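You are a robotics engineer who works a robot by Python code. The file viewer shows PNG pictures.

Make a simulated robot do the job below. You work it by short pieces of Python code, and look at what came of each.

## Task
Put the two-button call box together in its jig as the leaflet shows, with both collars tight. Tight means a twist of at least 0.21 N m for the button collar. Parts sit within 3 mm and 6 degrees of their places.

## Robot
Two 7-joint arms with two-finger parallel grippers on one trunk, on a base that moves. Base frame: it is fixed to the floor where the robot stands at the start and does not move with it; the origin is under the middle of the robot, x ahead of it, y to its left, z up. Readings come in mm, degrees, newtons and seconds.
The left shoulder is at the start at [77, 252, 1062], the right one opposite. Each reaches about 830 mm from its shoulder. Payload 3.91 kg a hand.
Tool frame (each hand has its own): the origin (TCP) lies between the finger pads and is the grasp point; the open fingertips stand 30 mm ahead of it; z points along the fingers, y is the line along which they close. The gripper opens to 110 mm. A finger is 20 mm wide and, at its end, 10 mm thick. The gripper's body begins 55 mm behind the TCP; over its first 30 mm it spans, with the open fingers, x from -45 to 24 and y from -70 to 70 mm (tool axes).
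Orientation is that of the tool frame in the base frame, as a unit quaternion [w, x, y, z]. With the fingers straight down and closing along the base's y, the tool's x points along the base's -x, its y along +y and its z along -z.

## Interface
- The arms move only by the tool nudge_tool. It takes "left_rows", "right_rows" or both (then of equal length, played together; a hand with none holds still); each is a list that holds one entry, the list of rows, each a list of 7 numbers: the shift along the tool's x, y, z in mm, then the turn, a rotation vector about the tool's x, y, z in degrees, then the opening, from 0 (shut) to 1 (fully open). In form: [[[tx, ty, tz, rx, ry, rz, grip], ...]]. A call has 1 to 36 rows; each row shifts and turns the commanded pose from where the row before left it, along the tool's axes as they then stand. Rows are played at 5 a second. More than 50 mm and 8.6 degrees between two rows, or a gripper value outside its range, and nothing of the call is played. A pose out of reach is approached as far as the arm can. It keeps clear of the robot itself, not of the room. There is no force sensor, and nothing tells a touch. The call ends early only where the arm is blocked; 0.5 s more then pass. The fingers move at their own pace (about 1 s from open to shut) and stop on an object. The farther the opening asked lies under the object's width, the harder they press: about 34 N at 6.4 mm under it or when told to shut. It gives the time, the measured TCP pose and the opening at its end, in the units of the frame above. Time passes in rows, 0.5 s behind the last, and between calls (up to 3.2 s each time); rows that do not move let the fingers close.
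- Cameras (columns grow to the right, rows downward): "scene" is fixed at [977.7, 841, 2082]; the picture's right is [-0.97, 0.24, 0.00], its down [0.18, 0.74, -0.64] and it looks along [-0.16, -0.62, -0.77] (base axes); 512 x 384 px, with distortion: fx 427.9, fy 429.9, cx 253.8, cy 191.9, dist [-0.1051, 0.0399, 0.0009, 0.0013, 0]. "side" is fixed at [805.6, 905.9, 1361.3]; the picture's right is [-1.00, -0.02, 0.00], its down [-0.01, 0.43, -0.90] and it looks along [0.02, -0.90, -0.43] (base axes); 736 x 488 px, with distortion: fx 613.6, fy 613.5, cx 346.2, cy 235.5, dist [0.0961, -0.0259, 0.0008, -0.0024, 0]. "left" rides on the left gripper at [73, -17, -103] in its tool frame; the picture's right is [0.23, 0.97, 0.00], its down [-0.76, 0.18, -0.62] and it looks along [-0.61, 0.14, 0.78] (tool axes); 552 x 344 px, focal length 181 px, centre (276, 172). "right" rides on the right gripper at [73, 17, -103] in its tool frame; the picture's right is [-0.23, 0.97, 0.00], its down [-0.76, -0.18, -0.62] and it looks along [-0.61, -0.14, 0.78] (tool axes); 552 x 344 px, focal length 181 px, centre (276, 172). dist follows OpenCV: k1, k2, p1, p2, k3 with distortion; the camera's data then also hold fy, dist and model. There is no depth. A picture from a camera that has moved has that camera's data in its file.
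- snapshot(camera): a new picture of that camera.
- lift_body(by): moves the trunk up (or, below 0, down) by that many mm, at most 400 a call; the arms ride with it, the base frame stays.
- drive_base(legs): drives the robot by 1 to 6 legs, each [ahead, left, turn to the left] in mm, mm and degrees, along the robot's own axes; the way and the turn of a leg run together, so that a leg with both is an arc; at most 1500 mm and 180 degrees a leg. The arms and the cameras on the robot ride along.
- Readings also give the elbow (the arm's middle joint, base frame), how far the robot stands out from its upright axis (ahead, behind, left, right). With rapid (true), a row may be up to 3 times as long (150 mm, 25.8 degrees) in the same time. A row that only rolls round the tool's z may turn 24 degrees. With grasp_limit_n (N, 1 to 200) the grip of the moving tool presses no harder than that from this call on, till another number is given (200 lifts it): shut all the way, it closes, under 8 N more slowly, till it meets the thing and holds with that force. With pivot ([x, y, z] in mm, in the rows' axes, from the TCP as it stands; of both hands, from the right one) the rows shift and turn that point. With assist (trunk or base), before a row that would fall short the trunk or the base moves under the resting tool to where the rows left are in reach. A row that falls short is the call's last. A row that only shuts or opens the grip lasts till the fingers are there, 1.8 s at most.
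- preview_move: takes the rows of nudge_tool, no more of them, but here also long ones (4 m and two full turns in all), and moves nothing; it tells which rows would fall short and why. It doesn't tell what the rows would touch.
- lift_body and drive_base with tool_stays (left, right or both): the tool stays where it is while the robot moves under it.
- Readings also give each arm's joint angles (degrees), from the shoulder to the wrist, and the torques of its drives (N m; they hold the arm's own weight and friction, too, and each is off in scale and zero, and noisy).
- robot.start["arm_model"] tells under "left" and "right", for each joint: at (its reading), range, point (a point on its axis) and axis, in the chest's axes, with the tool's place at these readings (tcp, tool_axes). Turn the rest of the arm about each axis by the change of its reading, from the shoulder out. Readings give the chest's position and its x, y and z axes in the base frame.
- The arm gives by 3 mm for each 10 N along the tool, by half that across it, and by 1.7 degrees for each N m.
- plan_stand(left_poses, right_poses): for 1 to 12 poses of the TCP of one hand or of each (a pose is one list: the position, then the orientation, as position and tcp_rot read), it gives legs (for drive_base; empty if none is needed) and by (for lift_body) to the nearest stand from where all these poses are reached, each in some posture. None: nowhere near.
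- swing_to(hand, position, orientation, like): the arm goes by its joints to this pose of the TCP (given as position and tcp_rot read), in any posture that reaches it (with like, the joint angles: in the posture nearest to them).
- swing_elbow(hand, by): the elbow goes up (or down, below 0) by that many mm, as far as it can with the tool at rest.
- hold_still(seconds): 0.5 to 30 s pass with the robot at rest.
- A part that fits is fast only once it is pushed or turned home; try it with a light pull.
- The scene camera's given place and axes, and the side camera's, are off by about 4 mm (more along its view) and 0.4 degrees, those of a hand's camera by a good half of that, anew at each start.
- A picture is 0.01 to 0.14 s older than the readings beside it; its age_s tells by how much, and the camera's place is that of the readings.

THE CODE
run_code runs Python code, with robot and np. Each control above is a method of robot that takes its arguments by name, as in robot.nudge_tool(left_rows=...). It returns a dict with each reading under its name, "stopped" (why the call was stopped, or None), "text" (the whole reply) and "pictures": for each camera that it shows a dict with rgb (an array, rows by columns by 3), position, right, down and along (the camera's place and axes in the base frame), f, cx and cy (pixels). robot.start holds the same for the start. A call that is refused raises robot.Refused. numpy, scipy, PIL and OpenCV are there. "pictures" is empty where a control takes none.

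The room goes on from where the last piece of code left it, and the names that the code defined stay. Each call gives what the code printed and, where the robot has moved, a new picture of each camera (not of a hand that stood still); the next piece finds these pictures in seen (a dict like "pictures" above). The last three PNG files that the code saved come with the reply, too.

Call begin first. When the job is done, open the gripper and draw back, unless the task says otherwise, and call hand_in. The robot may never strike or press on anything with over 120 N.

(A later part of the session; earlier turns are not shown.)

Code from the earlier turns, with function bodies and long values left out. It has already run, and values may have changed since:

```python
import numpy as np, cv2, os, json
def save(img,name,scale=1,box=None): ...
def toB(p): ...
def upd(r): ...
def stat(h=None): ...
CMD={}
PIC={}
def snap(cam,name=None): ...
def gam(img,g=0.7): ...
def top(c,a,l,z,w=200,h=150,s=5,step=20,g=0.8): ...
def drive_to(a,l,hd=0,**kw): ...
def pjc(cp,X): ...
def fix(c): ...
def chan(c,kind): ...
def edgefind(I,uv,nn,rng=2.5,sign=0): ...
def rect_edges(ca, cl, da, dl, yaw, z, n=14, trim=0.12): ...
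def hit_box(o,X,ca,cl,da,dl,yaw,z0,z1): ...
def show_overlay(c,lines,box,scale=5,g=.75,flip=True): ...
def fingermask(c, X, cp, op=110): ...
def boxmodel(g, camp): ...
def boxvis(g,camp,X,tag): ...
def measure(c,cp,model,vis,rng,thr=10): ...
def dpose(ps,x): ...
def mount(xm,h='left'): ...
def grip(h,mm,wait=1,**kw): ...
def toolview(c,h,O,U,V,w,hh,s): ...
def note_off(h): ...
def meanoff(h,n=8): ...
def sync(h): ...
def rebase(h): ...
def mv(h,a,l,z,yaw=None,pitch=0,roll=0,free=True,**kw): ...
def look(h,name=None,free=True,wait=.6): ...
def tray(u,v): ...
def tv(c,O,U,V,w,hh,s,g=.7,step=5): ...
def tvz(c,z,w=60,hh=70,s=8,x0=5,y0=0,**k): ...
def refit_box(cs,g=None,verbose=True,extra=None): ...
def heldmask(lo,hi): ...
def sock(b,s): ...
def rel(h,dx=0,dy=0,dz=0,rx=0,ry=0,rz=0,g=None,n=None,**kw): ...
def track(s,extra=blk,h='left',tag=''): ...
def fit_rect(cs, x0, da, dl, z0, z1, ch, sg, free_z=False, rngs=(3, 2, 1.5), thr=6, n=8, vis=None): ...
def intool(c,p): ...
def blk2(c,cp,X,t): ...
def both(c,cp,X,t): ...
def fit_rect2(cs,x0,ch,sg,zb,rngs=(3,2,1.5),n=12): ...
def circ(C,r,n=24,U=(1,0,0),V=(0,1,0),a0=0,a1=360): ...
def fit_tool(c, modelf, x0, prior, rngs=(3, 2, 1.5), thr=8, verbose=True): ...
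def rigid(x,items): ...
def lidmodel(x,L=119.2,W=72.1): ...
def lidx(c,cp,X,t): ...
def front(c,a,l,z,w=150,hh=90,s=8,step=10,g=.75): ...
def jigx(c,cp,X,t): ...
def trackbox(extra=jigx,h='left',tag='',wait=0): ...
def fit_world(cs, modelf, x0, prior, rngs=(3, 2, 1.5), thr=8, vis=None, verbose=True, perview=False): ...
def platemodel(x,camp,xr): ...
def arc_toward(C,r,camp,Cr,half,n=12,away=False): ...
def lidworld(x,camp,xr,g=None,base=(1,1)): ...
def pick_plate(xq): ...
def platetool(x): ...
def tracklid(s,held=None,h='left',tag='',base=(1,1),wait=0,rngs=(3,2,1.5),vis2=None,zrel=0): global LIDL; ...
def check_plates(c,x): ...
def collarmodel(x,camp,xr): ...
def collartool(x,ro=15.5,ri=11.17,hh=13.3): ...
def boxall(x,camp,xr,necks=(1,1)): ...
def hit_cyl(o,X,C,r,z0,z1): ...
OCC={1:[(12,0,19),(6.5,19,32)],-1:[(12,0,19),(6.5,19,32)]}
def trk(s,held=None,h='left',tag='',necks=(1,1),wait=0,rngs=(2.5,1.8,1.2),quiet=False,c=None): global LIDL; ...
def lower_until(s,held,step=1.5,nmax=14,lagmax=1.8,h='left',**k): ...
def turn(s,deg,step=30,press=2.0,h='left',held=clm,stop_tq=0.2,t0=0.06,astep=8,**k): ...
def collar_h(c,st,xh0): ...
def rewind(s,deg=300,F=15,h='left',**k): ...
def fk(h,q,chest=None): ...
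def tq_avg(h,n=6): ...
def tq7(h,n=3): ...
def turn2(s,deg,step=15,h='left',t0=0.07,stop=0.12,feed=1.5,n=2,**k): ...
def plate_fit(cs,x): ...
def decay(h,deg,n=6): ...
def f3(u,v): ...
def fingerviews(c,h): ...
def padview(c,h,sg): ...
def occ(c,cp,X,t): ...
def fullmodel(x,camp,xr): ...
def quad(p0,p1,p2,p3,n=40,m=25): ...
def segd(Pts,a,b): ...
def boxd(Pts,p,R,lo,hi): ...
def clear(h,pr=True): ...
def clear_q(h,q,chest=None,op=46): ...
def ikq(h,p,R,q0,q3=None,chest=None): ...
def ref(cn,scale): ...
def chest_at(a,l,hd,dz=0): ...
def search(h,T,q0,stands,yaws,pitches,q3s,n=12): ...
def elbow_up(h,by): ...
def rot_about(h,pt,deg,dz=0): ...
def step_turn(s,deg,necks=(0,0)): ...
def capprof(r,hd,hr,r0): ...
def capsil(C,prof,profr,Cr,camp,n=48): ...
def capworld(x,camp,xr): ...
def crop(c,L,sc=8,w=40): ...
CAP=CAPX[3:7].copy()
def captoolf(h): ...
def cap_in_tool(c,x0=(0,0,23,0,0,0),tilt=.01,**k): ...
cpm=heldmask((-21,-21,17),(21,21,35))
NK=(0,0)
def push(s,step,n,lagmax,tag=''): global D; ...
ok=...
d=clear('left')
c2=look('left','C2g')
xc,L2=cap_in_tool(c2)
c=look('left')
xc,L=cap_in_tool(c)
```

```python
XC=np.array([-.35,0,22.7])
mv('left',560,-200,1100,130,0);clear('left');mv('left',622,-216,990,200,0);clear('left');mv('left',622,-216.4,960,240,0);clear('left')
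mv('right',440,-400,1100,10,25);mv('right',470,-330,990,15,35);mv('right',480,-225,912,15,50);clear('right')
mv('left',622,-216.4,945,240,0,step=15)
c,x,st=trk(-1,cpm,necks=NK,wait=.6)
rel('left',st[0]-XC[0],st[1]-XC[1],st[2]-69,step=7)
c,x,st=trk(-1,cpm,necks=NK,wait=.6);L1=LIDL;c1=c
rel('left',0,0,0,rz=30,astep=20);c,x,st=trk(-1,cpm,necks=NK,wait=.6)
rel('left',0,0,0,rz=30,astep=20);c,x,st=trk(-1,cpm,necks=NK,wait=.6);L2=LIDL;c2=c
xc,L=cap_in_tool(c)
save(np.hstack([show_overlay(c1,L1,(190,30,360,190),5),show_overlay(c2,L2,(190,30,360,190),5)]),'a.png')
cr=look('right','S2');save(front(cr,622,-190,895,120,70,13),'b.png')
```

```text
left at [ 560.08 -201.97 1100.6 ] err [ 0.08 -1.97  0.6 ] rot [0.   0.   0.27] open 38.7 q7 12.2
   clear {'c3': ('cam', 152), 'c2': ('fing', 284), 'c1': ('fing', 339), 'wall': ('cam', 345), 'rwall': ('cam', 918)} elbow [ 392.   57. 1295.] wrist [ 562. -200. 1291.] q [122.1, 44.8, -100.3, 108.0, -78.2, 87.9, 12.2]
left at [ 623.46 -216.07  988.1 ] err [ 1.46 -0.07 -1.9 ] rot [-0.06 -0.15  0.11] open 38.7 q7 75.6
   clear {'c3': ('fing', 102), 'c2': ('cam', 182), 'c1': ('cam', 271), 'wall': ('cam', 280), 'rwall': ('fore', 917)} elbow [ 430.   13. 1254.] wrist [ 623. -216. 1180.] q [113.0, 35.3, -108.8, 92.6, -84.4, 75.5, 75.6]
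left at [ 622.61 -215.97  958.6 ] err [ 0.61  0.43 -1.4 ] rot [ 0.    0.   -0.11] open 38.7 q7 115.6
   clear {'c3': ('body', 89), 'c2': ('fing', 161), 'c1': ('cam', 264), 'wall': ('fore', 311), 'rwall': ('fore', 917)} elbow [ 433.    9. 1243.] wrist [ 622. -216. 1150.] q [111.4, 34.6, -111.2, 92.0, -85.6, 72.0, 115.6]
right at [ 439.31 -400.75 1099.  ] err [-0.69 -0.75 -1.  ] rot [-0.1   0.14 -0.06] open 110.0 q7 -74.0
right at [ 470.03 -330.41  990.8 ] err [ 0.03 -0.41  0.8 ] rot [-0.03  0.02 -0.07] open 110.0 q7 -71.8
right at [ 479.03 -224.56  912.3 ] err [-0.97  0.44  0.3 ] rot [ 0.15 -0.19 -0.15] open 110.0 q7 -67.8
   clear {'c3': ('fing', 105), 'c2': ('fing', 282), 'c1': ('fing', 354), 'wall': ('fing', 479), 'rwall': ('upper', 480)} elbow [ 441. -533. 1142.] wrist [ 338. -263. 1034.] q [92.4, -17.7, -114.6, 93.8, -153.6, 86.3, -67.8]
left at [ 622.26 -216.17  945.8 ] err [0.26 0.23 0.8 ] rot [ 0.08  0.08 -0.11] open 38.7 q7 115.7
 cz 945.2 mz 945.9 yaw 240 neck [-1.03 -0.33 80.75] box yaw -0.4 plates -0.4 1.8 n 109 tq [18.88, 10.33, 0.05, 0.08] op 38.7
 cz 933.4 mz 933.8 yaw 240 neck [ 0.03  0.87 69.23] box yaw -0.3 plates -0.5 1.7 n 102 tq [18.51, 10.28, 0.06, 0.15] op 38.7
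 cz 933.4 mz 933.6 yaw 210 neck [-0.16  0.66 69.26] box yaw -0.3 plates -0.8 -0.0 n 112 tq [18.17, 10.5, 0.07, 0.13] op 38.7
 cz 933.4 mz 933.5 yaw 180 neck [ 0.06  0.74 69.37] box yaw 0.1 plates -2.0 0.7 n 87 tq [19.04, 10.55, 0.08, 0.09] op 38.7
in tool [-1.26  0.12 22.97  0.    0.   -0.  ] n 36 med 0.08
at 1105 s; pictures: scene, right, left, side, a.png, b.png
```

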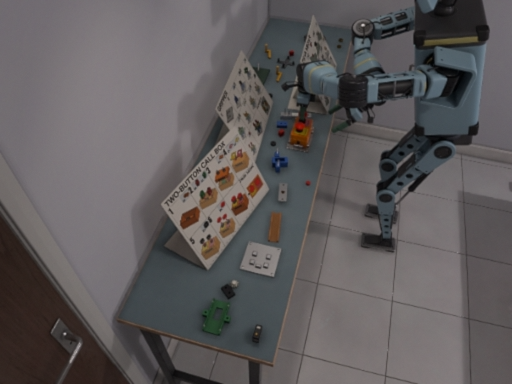

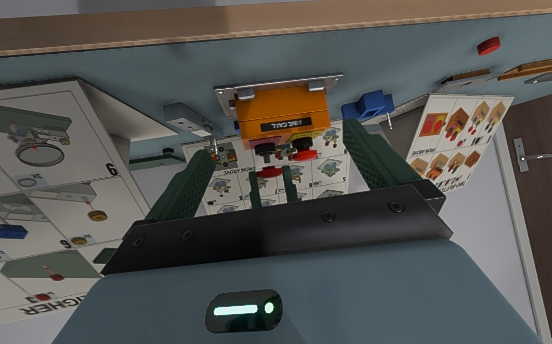

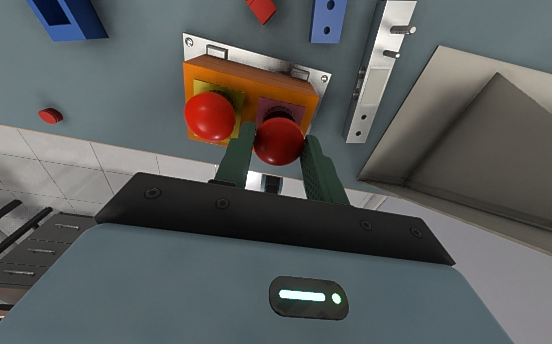

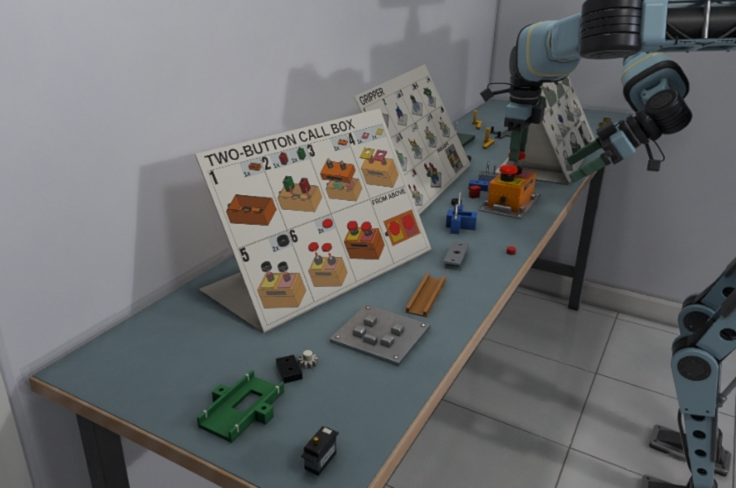

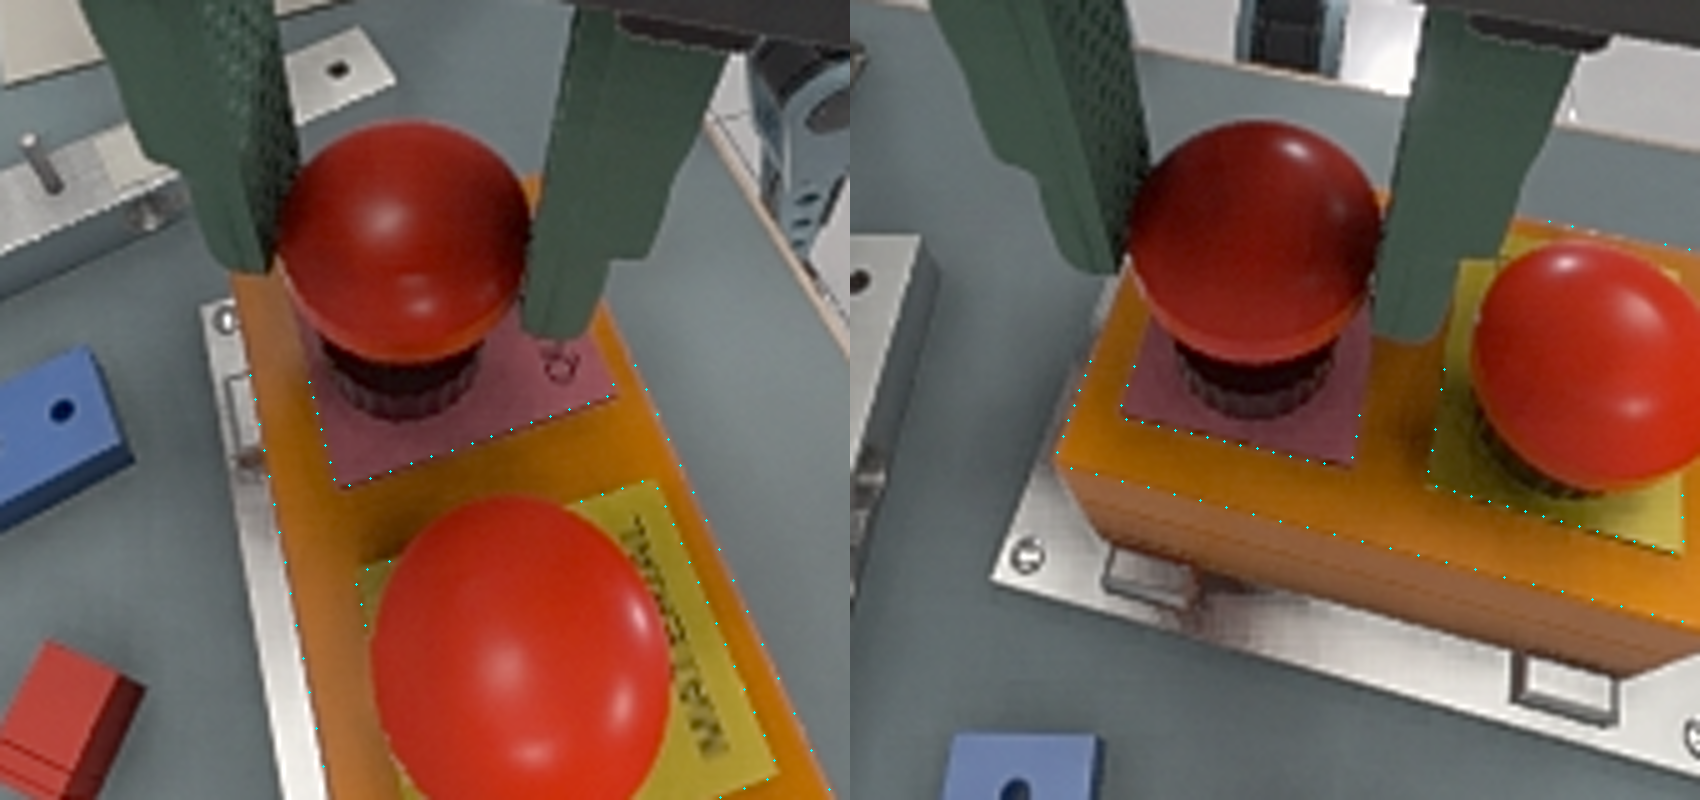

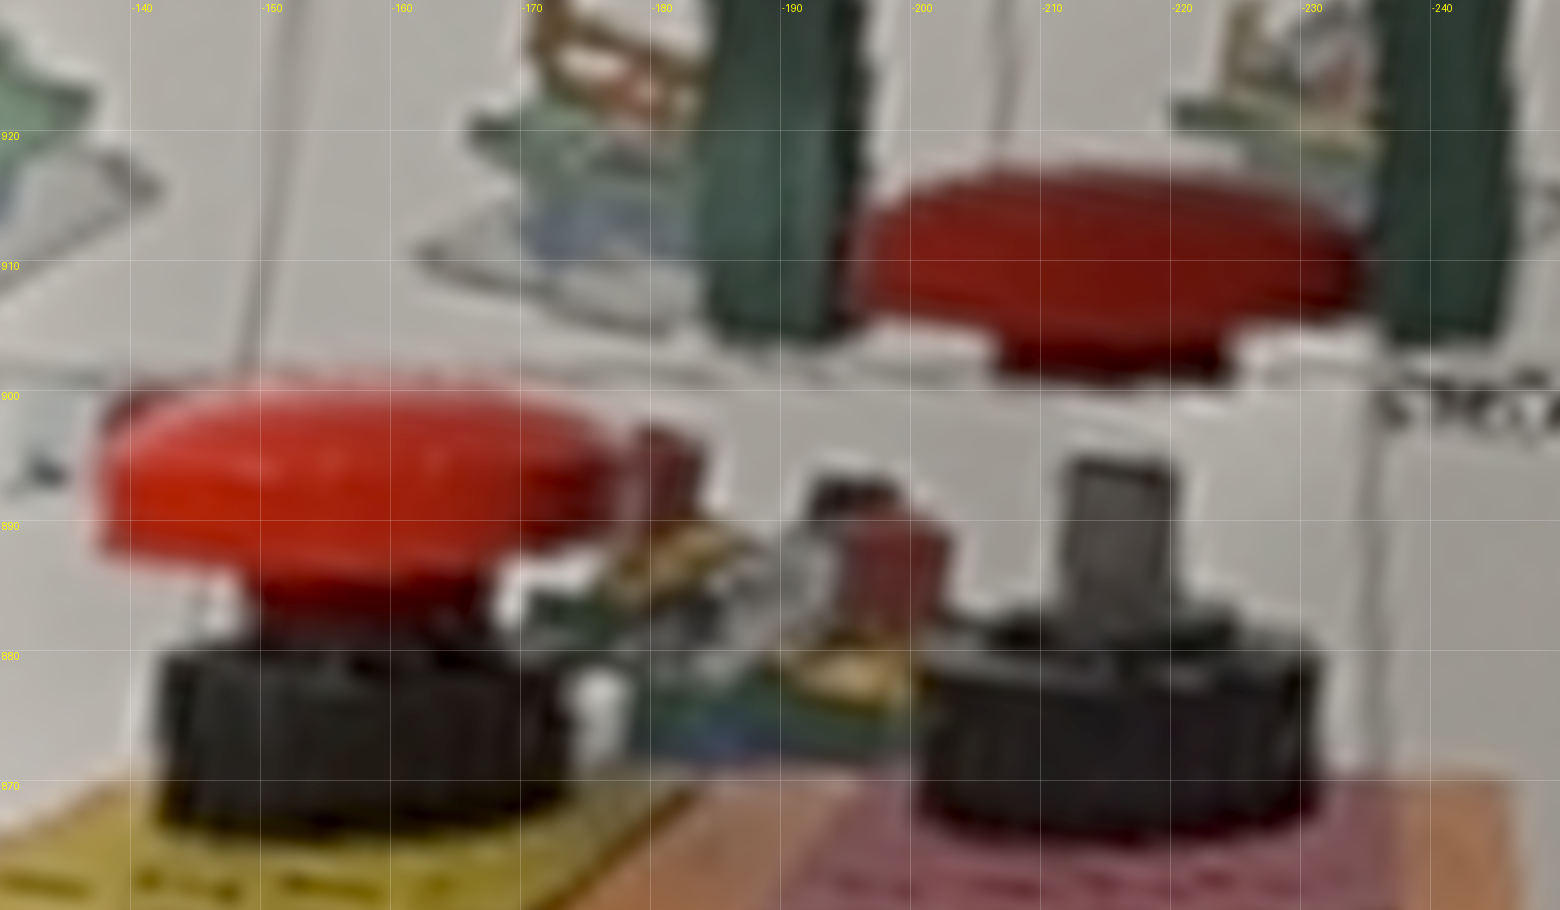

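```python
for i in range(3):
    e=np.array([st[0]+.95,st[1]-.1])
    if np.abs(e).max()<.3:break
    rel('left',e[0],e[1],0);c,x,st=trk(-1,cpm,necks=NK,wait=.5)
z0=st[2];D=0;HIST=[]
c,x,st=push(-1,1.3,16,2.2)
cr=look('right','S3',wait=0);save(front(cr,622,-190,895,120,70,13),'b.png')
```

```text
cz 933.4 mz 934.6 yaw 180 neck [-0.26 -0.37 70.48] box yaw -0.1 plates -0.8 0.8 n 90 tq [18.23, 10.18, 0.07, 0.11] op 38.7
 cz 933.4 mz 934.1 yaw 180 neck [-1.18 -0.14 70.43] box yaw -0.1 plates -0.6 0.8 n 88 tq [18.33, 10.99, -0.01, 0.07] op 38.7
D 1.3 neck [-1.04  0.49 68.61] lag -0.5 cap [-1.3   0.13 23.03] mz 932.2 tq 18.39 -0.86 -1.83 0.06 op 38.7
D 2.6 neck [-0.99  0.27 67.52] lag -0.3 cap [-1.32  0.11 23.05] mz 931.8 tq 18.27 -1.06 -1.21 -0.1 op 38.7
D 3.9 neck [-1.04  0.2  66.48] lag -0.0 cap [-1.25  0.1  22.95] mz 930.0 tq 18.32 -1.02 -1.32 -0.03 op 38.7
D 5.2 neck [-0.99  0.16 65.25] lag 0.0 cap [-1.18  0.08 22.84] mz 928.8 tq 18.53 -0.47 -1.15 -0.06 op 38.7
D 6.5 neck [-1.01  1.14 63.63] lag -0.3 cap [-1.25  0.08 22.92] mz 928.4 tq 18.66 -0.47 -0.13 -0.03 op 38.7
D 7.8 neck [-0.86  0.18 62.66] lag 0.0 cap [-1.19  0.06 22.84] mz 927.4 tq 19.03 -1.07 -0.72 -0.04 op 38.7
D 9.1 neck [-0.89  0.17 62.68] lag 1.4 cap [-1.24  0.09 22.91] mz 927.2 tq 17.15 -0.34 -0.94 -0.22 op 38.7
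D 10.4 neck [-0.57  0.03 62.25] lag 2.2 cap [-1.17  0.06 22.82] mz 925.9 tq 17.35 -0.73 -0.98 -0.22 op 38.7
at 1111 s; pictures: scene, left, side, b.png
```

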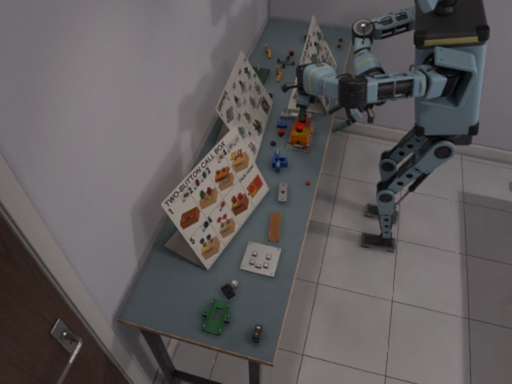

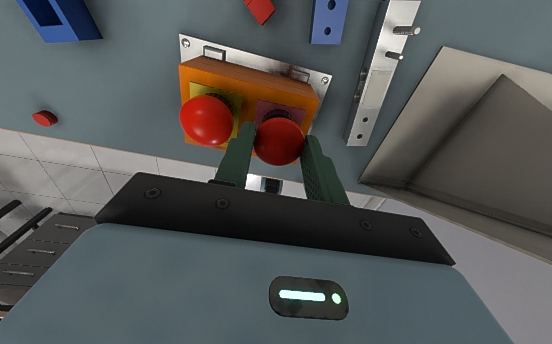

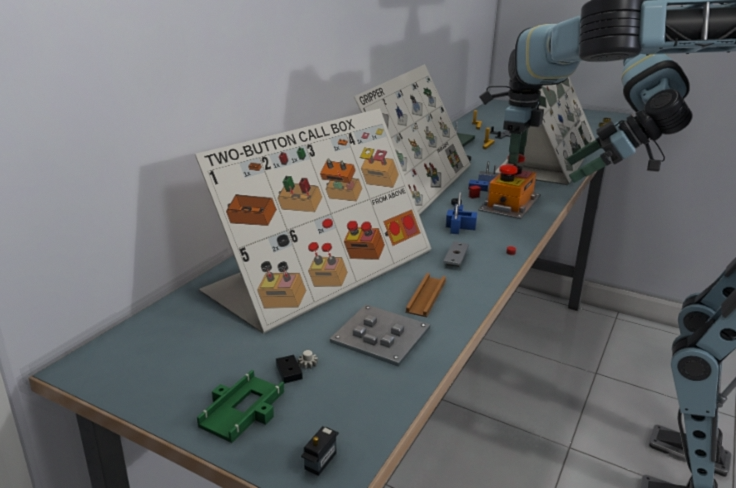

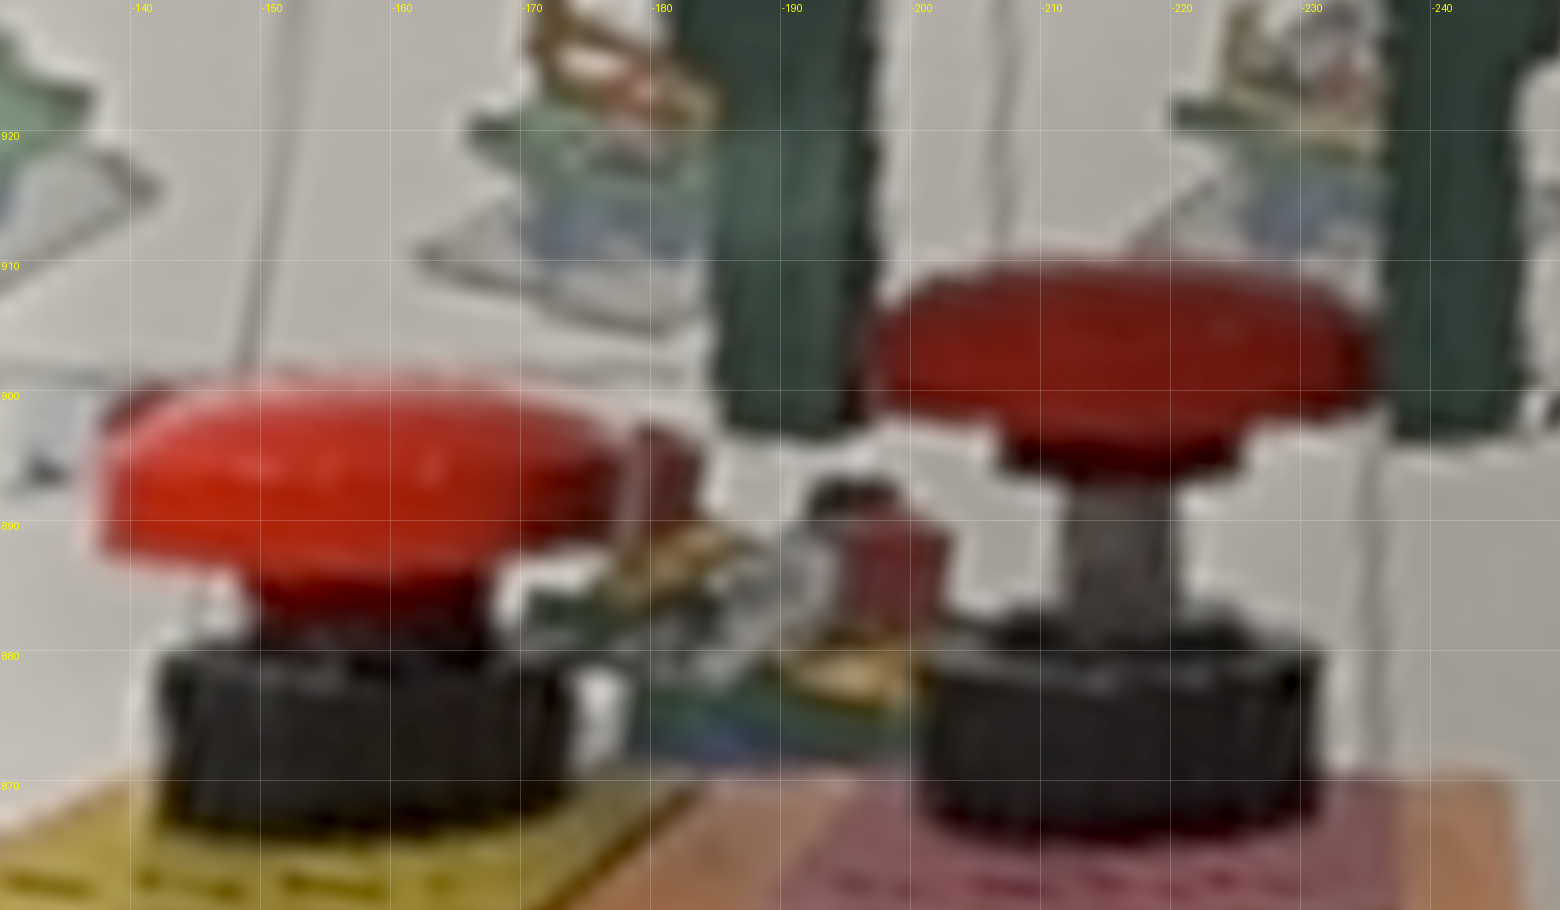

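```python
c,x,st=push(-1,-1.8,1,99)
rel('left',-.7,0,0);c,x,st=trk(-1,cpm,necks=NK,wait=.5)
c,x,st=push(-1,1.2,14,2.4)
cr=look('right','S4',wait=0);save(front(cr,622,-190,895,120,70,13),'b.png')
```

```text
D 8.6 neck [-0.38  0.32 61.35] lag -0.5 cap [-1.27  0.06 22.93] mz 925.9 tq 18.7 -0.02 -1.01 0.02 op 38.7
 cz 924.8 mz 925.9 yaw 180 neck [-0.41  0.35 61.39] box yaw 0.5 plates -2.0 0.5 n 83 tq [18.62, 10.41, 0.08, 0.09] op 38.7
D 9.8 neck [-0.09  0.49 60.63] lag -0.0 cap [-1.29  0.08 22.98] mz 924.2 tq 17.93 0.05 -1.02 0.25 op 38.7
D 11.0 neck [-0.14  0.46 59.76] lag 0.3 cap [ 4.03 -1.03 16.  ] mz 924.1 tq 17.95 -1.11 -1.71 0.02 op 38.7
D 12.2 neck [-0.13  0.46 57.87] lag -0.4 cap [ 3.68 -0.9  16.46] mz 922.1 tq 17.86 -1.29 -0.97 0.03 op 38.7
D 13.4 neck [-0.1   0.47 56.81] lag -0.2 cap [-1.15  0.03 22.8 ] mz 921.2 tq 18.49 -1.19 -0.77 0.01 op 38.7
D 14.6 neck [-0.09  0.39 55.73] lag -0.1 cap [-1.29  0.03 22.98] mz 919.9 tq 18.52 -1.22 -0.99 -0.03 op 38.7
D 15.8 neck [-0.06  0.39 54.53] lag -0.1 cap [-1.11  0.04 22.76] mz 918.2 tq 17.82 -0.74 -1.23 0.05 op 38.7
D 17.0 neck [-0.13  0.42 52.91] lag -0.5 cap [-1.12  0.05 22.75] mz 915.9 tq 18.87 -1.43 -1.09 -0.04 op 38.7
D 18.2 neck [-0.2   0.41 52.28] lag 0.1 cap [-1.18  0.05 22.85] mz 915.4 tq 18.06 -0.7 -0.7 0.03 op 38.7
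D 19.4 neck [-0.19  0.37 52.23] lag 1.2 cap [-1.13  0.02 22.78] mz 915.5 tq 16.06 -1.68 -1.14 -0.22 op 38.7
D 20.6 neck [-0.19  0.31 52.16] lag 2.3 cap [-1.2   0.05 22.86] mz 915.5 tq 14.77 -1.04 -0.65 -0.33 op 38.7
D 21.8 neck [-0.19  0.26 52.15] lag 3.5 cap [-1.2   0.05 22.85] mz 915.4 tq 14.17 -2.05 -1.55 -0.42 op 38.7
at 1117 s; pictures: scene, left, side, b.png
```

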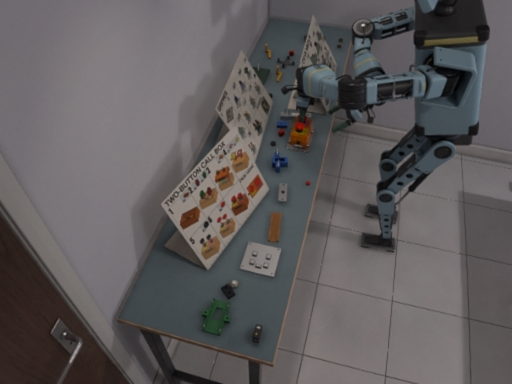

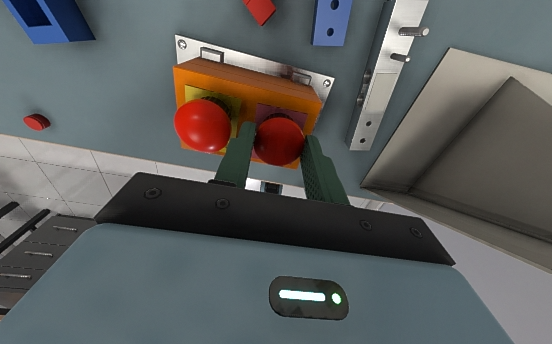

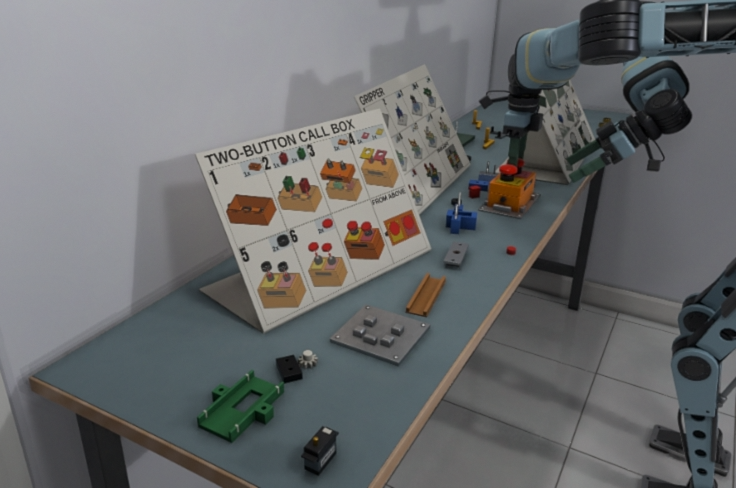

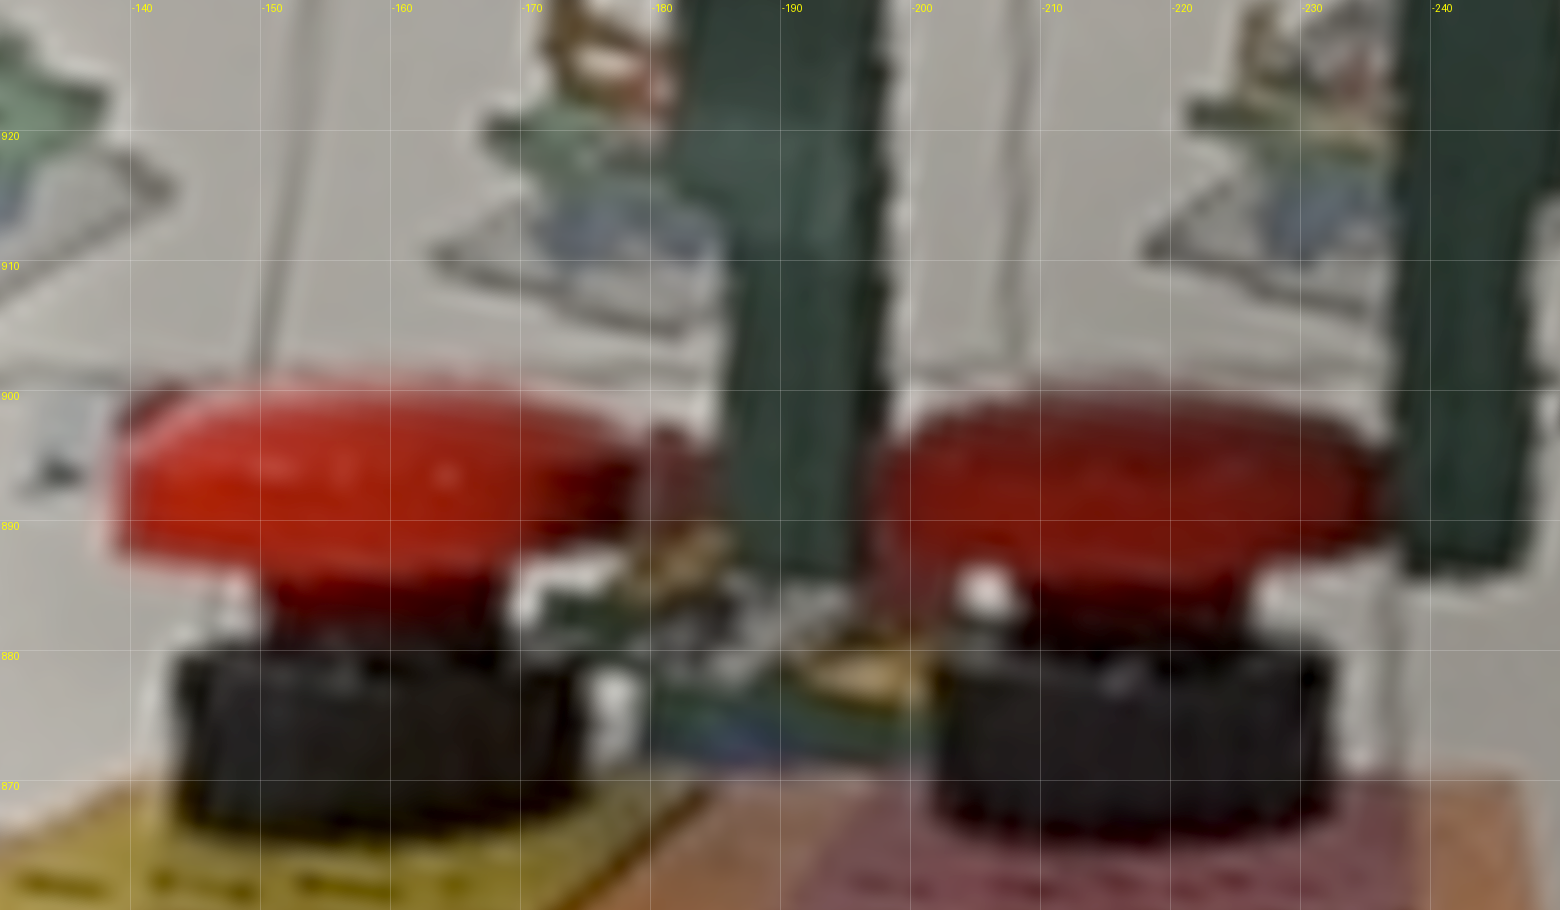

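```python
c,x,st=push(-1,1.0,5,6.9)
c,x,st=push(-1,-2.5,2,99);cr0=look('right','S5',wait=0)
for i in range(7):
    c,x,st=push(-1,-1,1,99)
    if HIST[-1][2]<-2.0 or st[2]>54: break
cr=look('right','S6',wait=0);save(np.vstack([front(PIC[k],622,-187,870,160,90,8) for k in('S5','S6')]),'b.png')
```

```text
D 22.8 neck [-0.27  0.23 52.12] lag 4.5 cap [-1.19  0.03 22.79] mz 915.4 tq 13.31 -1.34 -1.39 -0.28 op 38.8
D 23.8 neck [-0.23  0.13 51.92] lag 5.3 cap [-1.09  0.1  22.41] mz 915.2 tq 12.35 -2.31 -1.19 -0.6 op 38.9
D 24.8 neck [-0.25  0.15 51.88] lag 6.3 cap [-1.14  0.08 22.42] mz 915.2 tq 12.06 -2.02 -1.0 -0.71 op 38.9
D 25.8 neck [-0.27  0.21 51.86] lag 7.2 cap [-1.04  0.09 22.28] mz 915.2 tq 12.34 -1.79 -0.73 -0.56 op 38.9
D 23.3 neck [-0.28  0.19 51.92] lag 4.8 cap [-1.08  0.08 22.36] mz 915.2 tq 14.18 -0.86 -0.47 -0.32 op 38.9
D 20.8 neck [-0.27  0.2  51.87] lag 2.2 cap [-1.06  0.08 22.28] mz 915.2 tq 16.63 -0.47 -0.84 -0.12 op 38.9
D 19.8 neck [-0.27  0.22 51.88] lag 1.3 cap [-1.06  0.08 22.3 ] mz 915.3 tq 17.21 -0.37 -0.29 -0.04 op 38.9
D 18.8 neck [-0.28  0.21 51.89] lag 0.3 cap [-1.1   0.09 22.34] mz 915.3 tq 17.82 0.42 0.94 0.03 op 38.9
D 17.8 neck [-0.27  0.24 51.85] lag -0.8 cap [-0.99  0.06 22.15] mz 915.3 tq 19.13 0.4 -0.7 -0.08 op 38.9
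D 16.8 neck [-0.25  0.24 51.89] lag -1.7 cap [-1.06  0.1  22.3 ] mz 915.3 tq 20.25 -0.54 -0.52 0.2 op 38.9
D 15.8 neck [-0.28  0.24 51.96] lag -2.7 cap [-1.13  0.15 22.4 ] mz 918.2 tq 19.47 -0.57 -0.99 0.16 op 38.9
at 1122 s; pictures: scene, side, b.png
```

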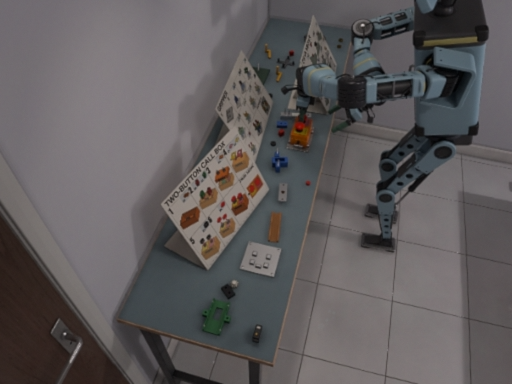

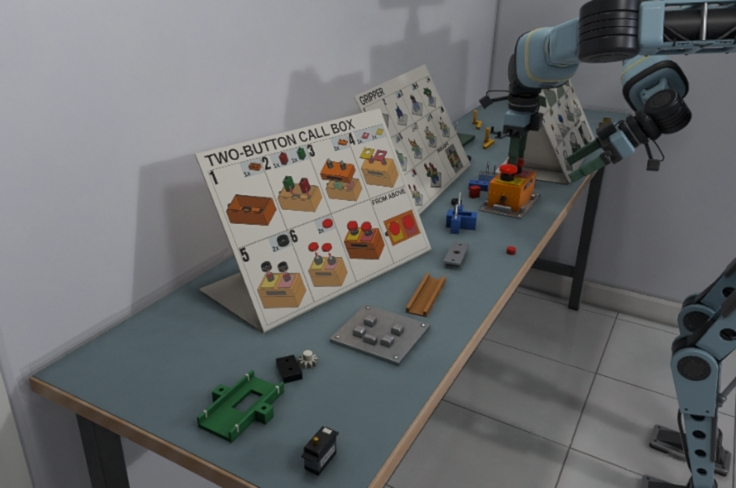

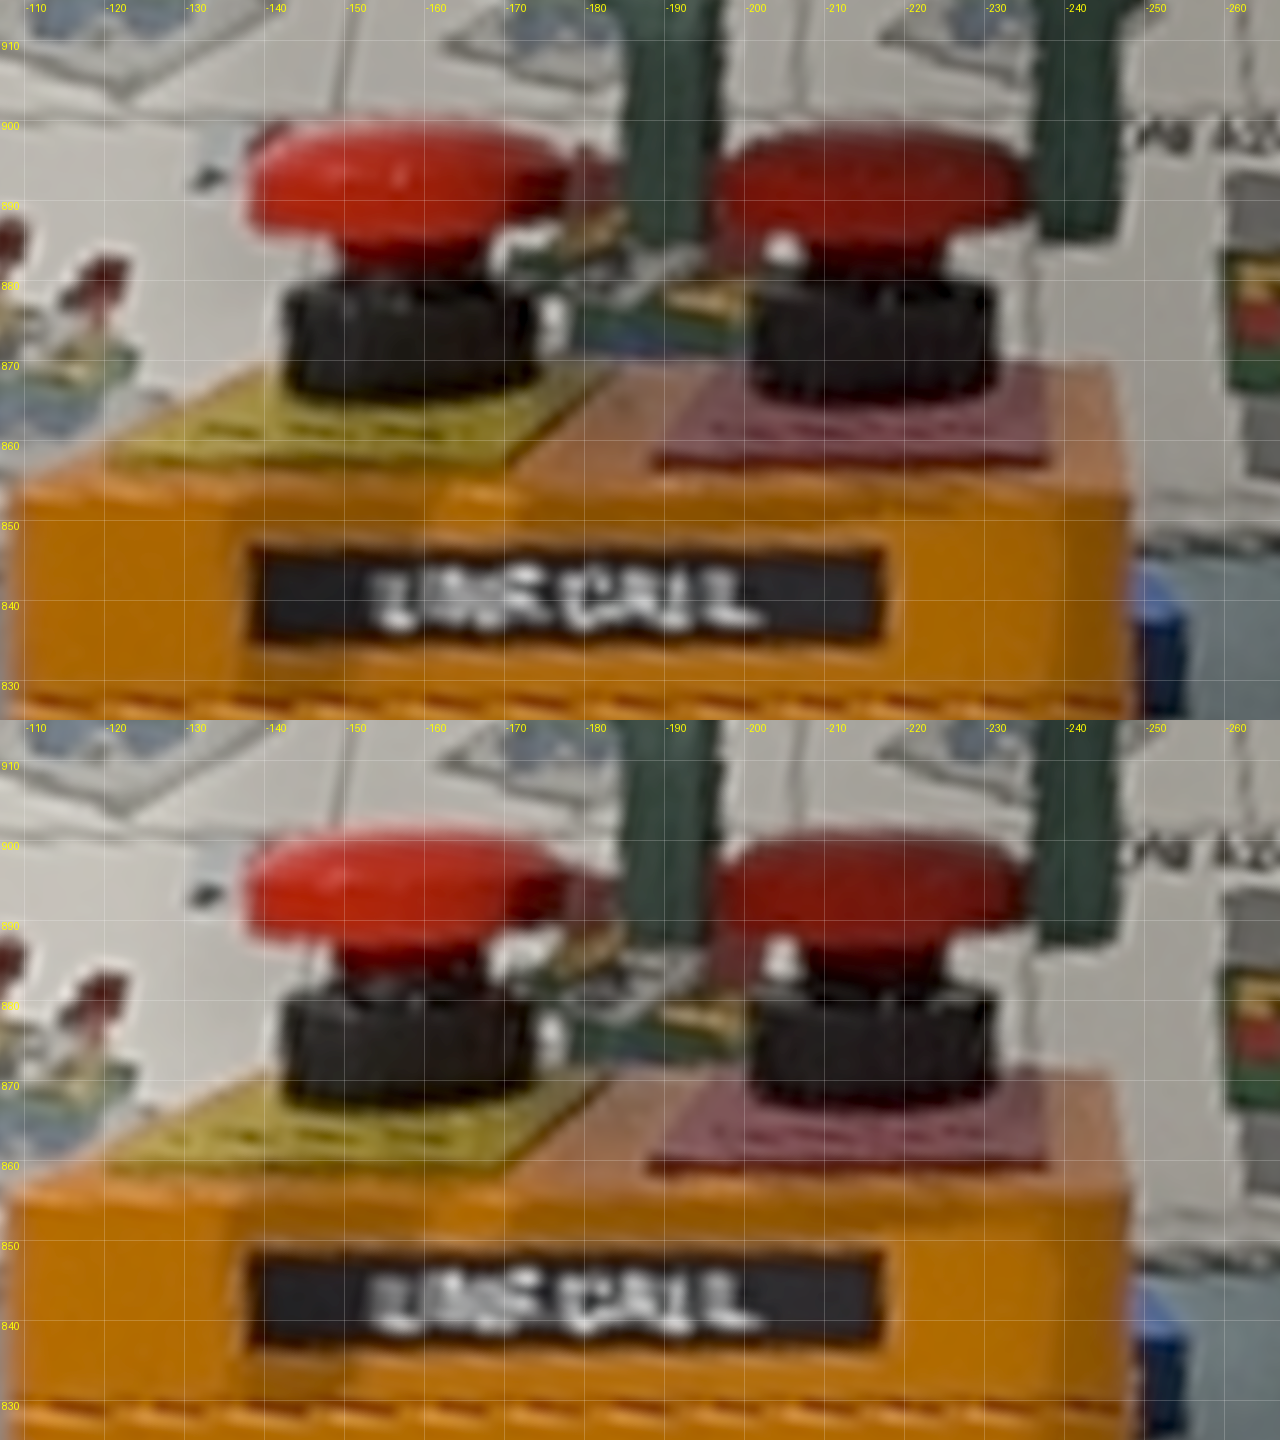

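```python
c,x,st=push(-1,1.4,4,2.2)
rel('left',0,0,-1.8);grip('left',45);rel('left',0,0,-55,step=10);sync('left')
OCC[-1]=OCC[1]
cr=look('right','S7');save(front(cr,622,-187,845,190,130,7),'b.png')
mv('left',622,-185,975,180,0,g=1.0);mv('left',622,-185,975,90,0);ca=look('left','Fa')
mv('left',650,-185,975,0,0);cb=look('left','Fb')
mv('left',600,-185,975,0,0);cc=look('left','Fc')
c,x,st=trk(-1,None,necks=NK,c=cb);print(x);pf=plate_fit([ca,cb,cc],x)
for s in(1,-1):
    xx,L=fit_world([ca,cb,cc],lambda x,cp,xr:[(X,N,'rgb',0,t) for X,N,_,_,t in capworld(x,cp,xr)],[622,-187.3+29*s,893.5,*CAP],np.array([3,3,3,.01,.01,.01,.01]),thr=6,rngs=(2,1.5,1.2),perview=True)
save(top(fix(cb),616,-187,865,190,130,7,10),'a.png')
```

```text
D 17.2 neck [-0.25  0.23 51.9 ] lag -1.3 cap [-1.09  0.13 22.3 ] mz 916.2 tq 20.0 -0.92 -1.21 0.18 op 38.9
D 18.6 neck [-0.26  0.24 51.89] lag 0.1 cap [-1.09  0.12 22.34] mz 916.2 tq 18.66 -0.82 -1.58 0.07 op 38.9
D 20.0 neck [-0.25  0.2  51.89] lag 1.5 cap [-1.05  0.08 22.26] mz 916.1 tq 16.49 -1.48 -1.5 -0.26 op 38.9
D 21.4 neck [-0.25  0.2  51.9 ] lag 2.9 cap [-1.06  0.08 22.25] mz 916.0 tq 16.18 -1.55 -2.07 -0.36 op 38.9
left opening 44.8
left at [ 623.16 -183.75  975.2 ] err [1.16 1.25 0.2 ] rot [ 0.    0.   -0.15] open 109.9 q7 52.4
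left at [ 621.55 -183.74  975.1 ] err [-0.45  1.26  0.1 ] rot [ 0.02  0.26 -0.34] open 109.9 q7 -37.6
left at [ 648.89 -184.4   974.5 ] err [-1.11  0.6  -0.5 ] rot [ 0.03 -0.11 -0.15] open 109.9 q7 -131.5
left at [ 600.04 -184.27  974.2 ] err [ 0.04  0.73 -0.8 ] rot [-0.05 -0.25  0.33] open 109.9 q7 -123.4
 cz 974.8 mz 974.6 yaw 0 neck [ 27.12 -32.06 111.36] box yaw -0.1 plates -1.1 1.6 n 140 tq [16.97, 11.2, 0.05, 0.08] op 109.9
[ 616.43 -187.72   -0.13  863.34   -1.06    1.63]
plate 1 centre offset [0.18 0.9 ] yaw to lid -1.37 lid [ 616.95 -187.47   -0.09]
plate -1 centre offset [0.07 0.14] yaw to lid 1.32 lid [ 616.82 -187.53   -0.07]
fit [ 622.19 -159.49  895.85   19.63    4.61    6.45   19.33] n 140 med 0.09 [[-0.9, 0.6, 0.1], [0.0, 0.0, -0.2], [0.4, -0.6, 0.1]]
fit [ 622.17 -216.52  895.12   19.81    4.61    6.45   19.33] n 144 med 0.15 [[-1.0, 0.2, 0.1], [0.1, 0.1, -0.1], [0.3, -0.3, -0.0]]
at 1136 s; pictures: scene, left, side, b.png, a.png
```

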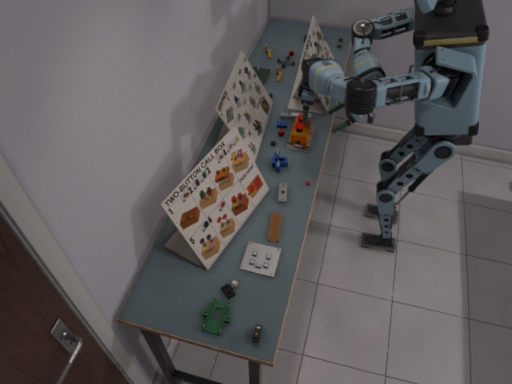

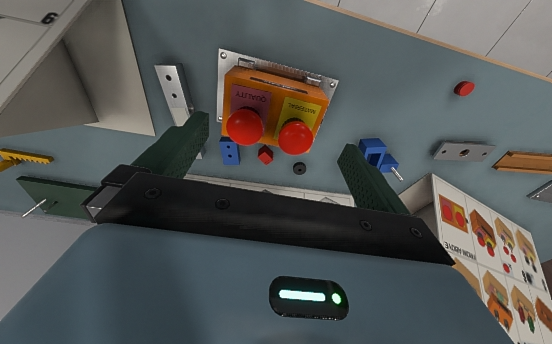

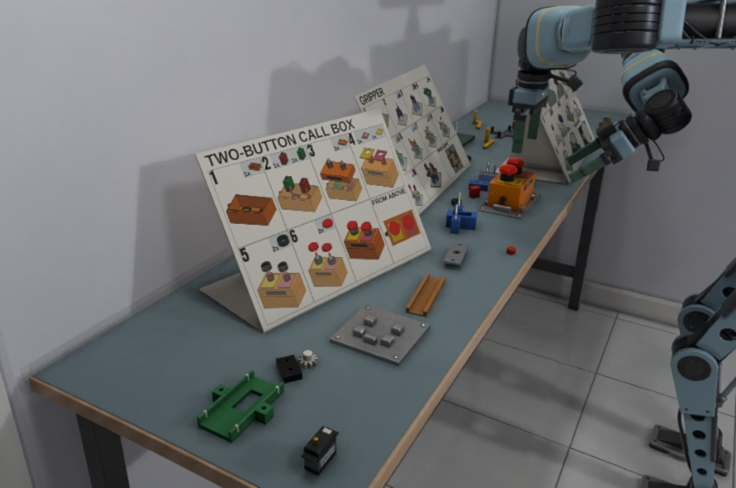

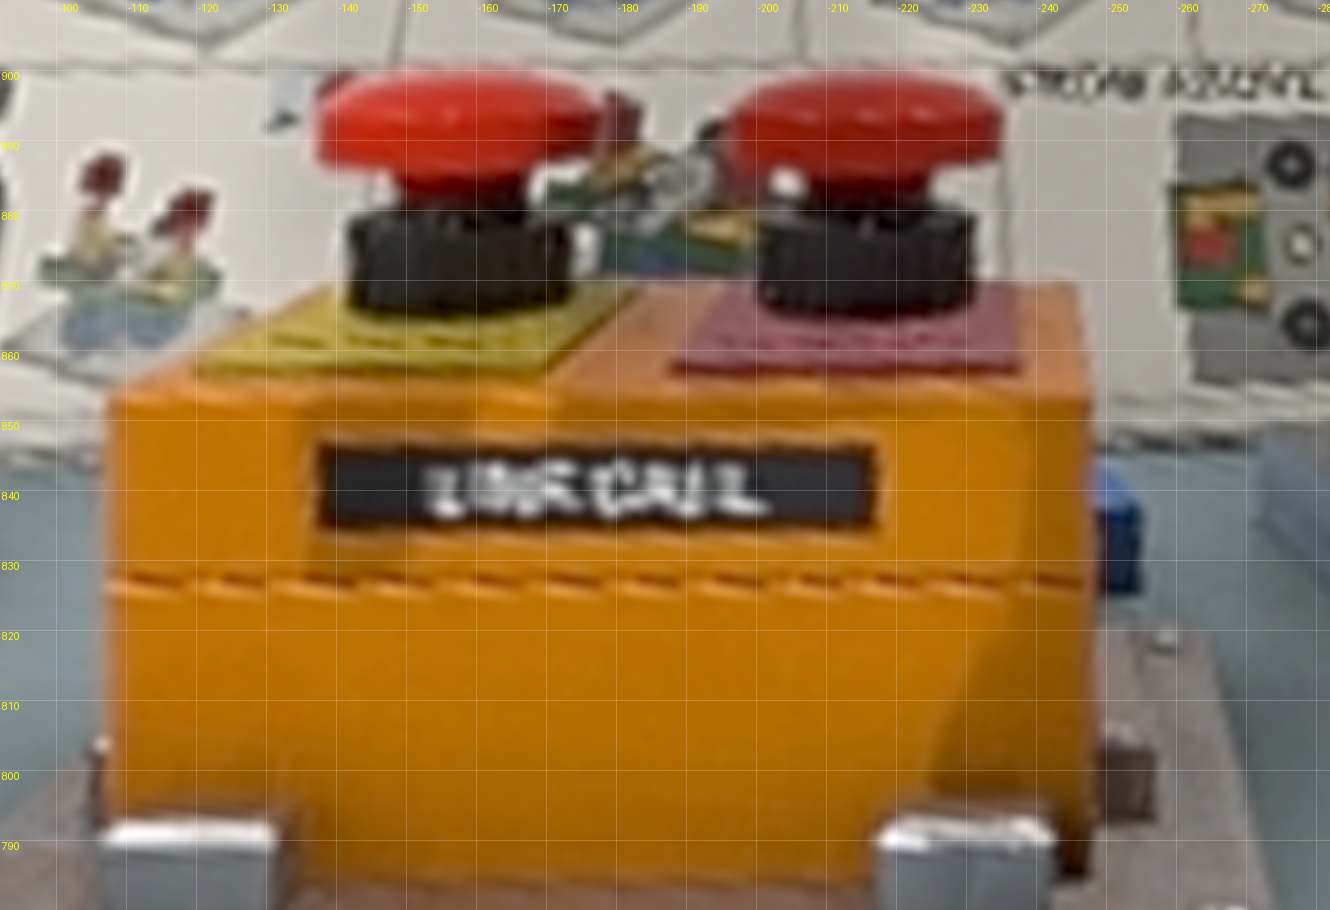

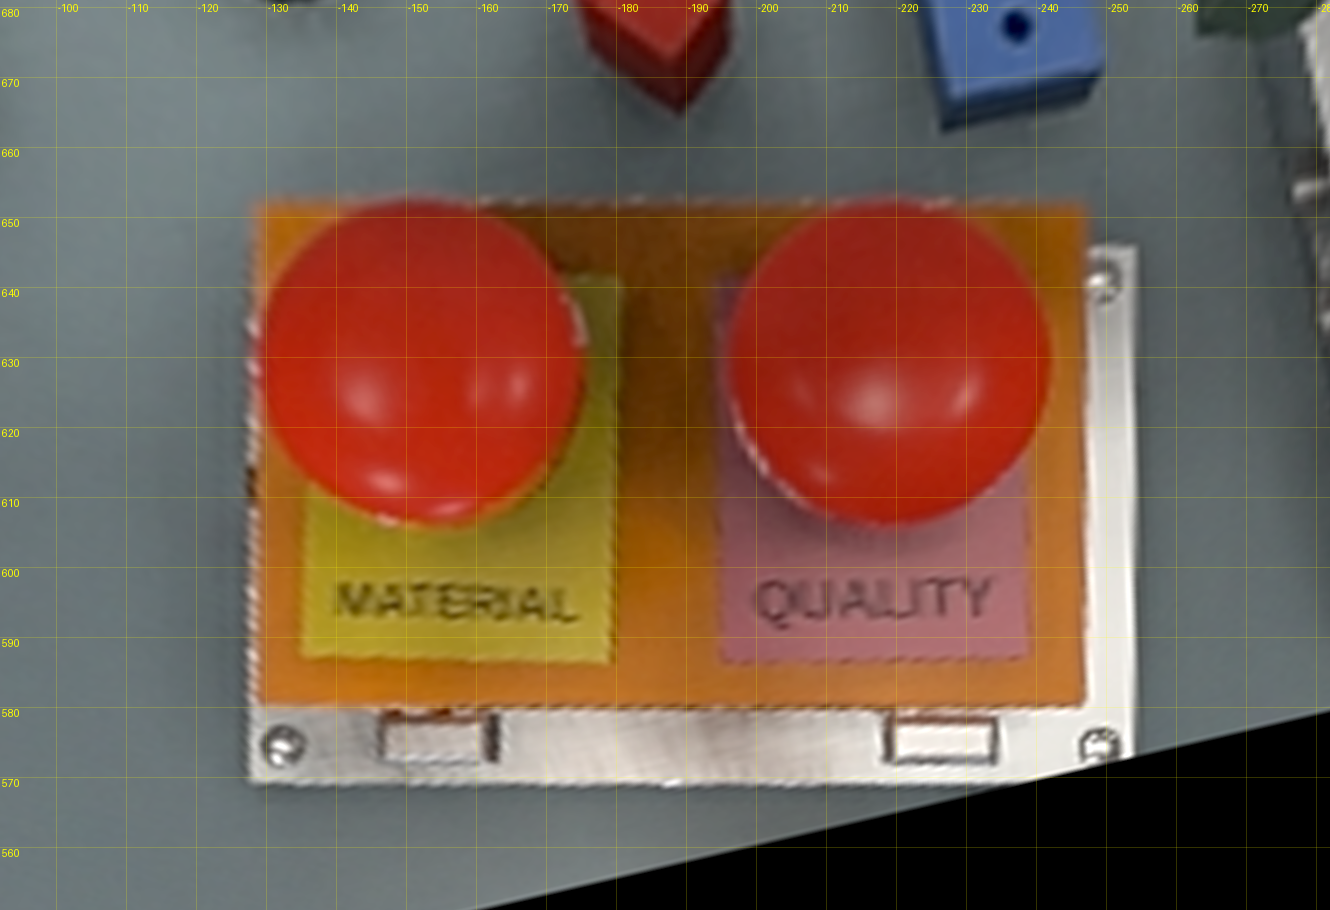

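```python
mv('right',470,-330,990,15,35);mv('right',440,-400,1100,10,25);mv('right',400,-620,1150,0,10)
mv('left',580,-170,1100,0,0);mv('left',440,-150,1150,0,0)
drive_to(20,-410)
upd(robot.hold_still(seconds=2))
s=snap('side');sc=snap('scene');s0=robot.start['pictures']
save(np.vstack([gam(s0['side']['rgb'],.8)[30:488,150:660],gam(s['rgb'],.8)[30:488,150:660]]),'a.png',1.8)
save(np.hstack([gam(s0['scene']['rgb'],.8)[0:370,110:370],gam(sc['rgb'],.8)[0:370,110:370]]),'b.png',3)
save(gam(s['rgb'],.8),'c.png',4.5,(190,100,560,340));stat()
```

```text
right at [ 469.49 -329.45  990.3 ] err [-0.51  0.55  0.3 ] rot [ 0.11  0.08 -0.14] open 110.0 q7 -75.1
right at [ 438.87 -401.81 1100.1 ] err [-1.13 -1.81  0.1 ] rot [ 0.11  0.22 -0.01] open 110.0 q7 -75.1
right at [ 402.24 -617.92 1152.9 ] err [2.24 2.08 2.9 ] rot [-0.12  0.01  0.09] open 110.0 q7 -90.5
left at [ 578.   -171.44 1100.3 ] err [-2.   -1.44  0.3 ] rot [-0.05 -0.25  0.33] open 109.9 q7 -123.8
left at [ 439.63 -148.74 1150.7 ] err [-0.37  1.26  0.7 ] rot [-0.02 -0.36  0.33] open 109.9 q7 -110.7
base (array([  26.85, -406.58]), -0.20000000000000284)
left p [ 234.3 -303.8 1151.4] B [ 353.26 -149.66 1151.4 ] yaw -29.1 z [ 0. -0. -1.] open 109.9 q [131.8, 62.7, -96.3, 131.5, -69.5, 94.9, -110.8] elbow [249.3, 1.5, 1300.8]
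right p [ -30.4 -695.9 1152.8] B [ 315.14 -621.2  1152.8 ] yaw -29.3 z [ 0.15 -0.09 -0.98] open 110.0 q [114.5, 55.7, -71.6, 143.9, -75.6, 100.8, -90.8] elbow [-226.2, -930.7, 1270.2]
t 1147.7 base [-176.2, -367.4, -29.6] trunk [-480.0, 34.0] out [376.0, 280.0, 599.0, 581.0]
at 1148 s; pictures: scene, right, left, side, a.png, b.png, c.png
```

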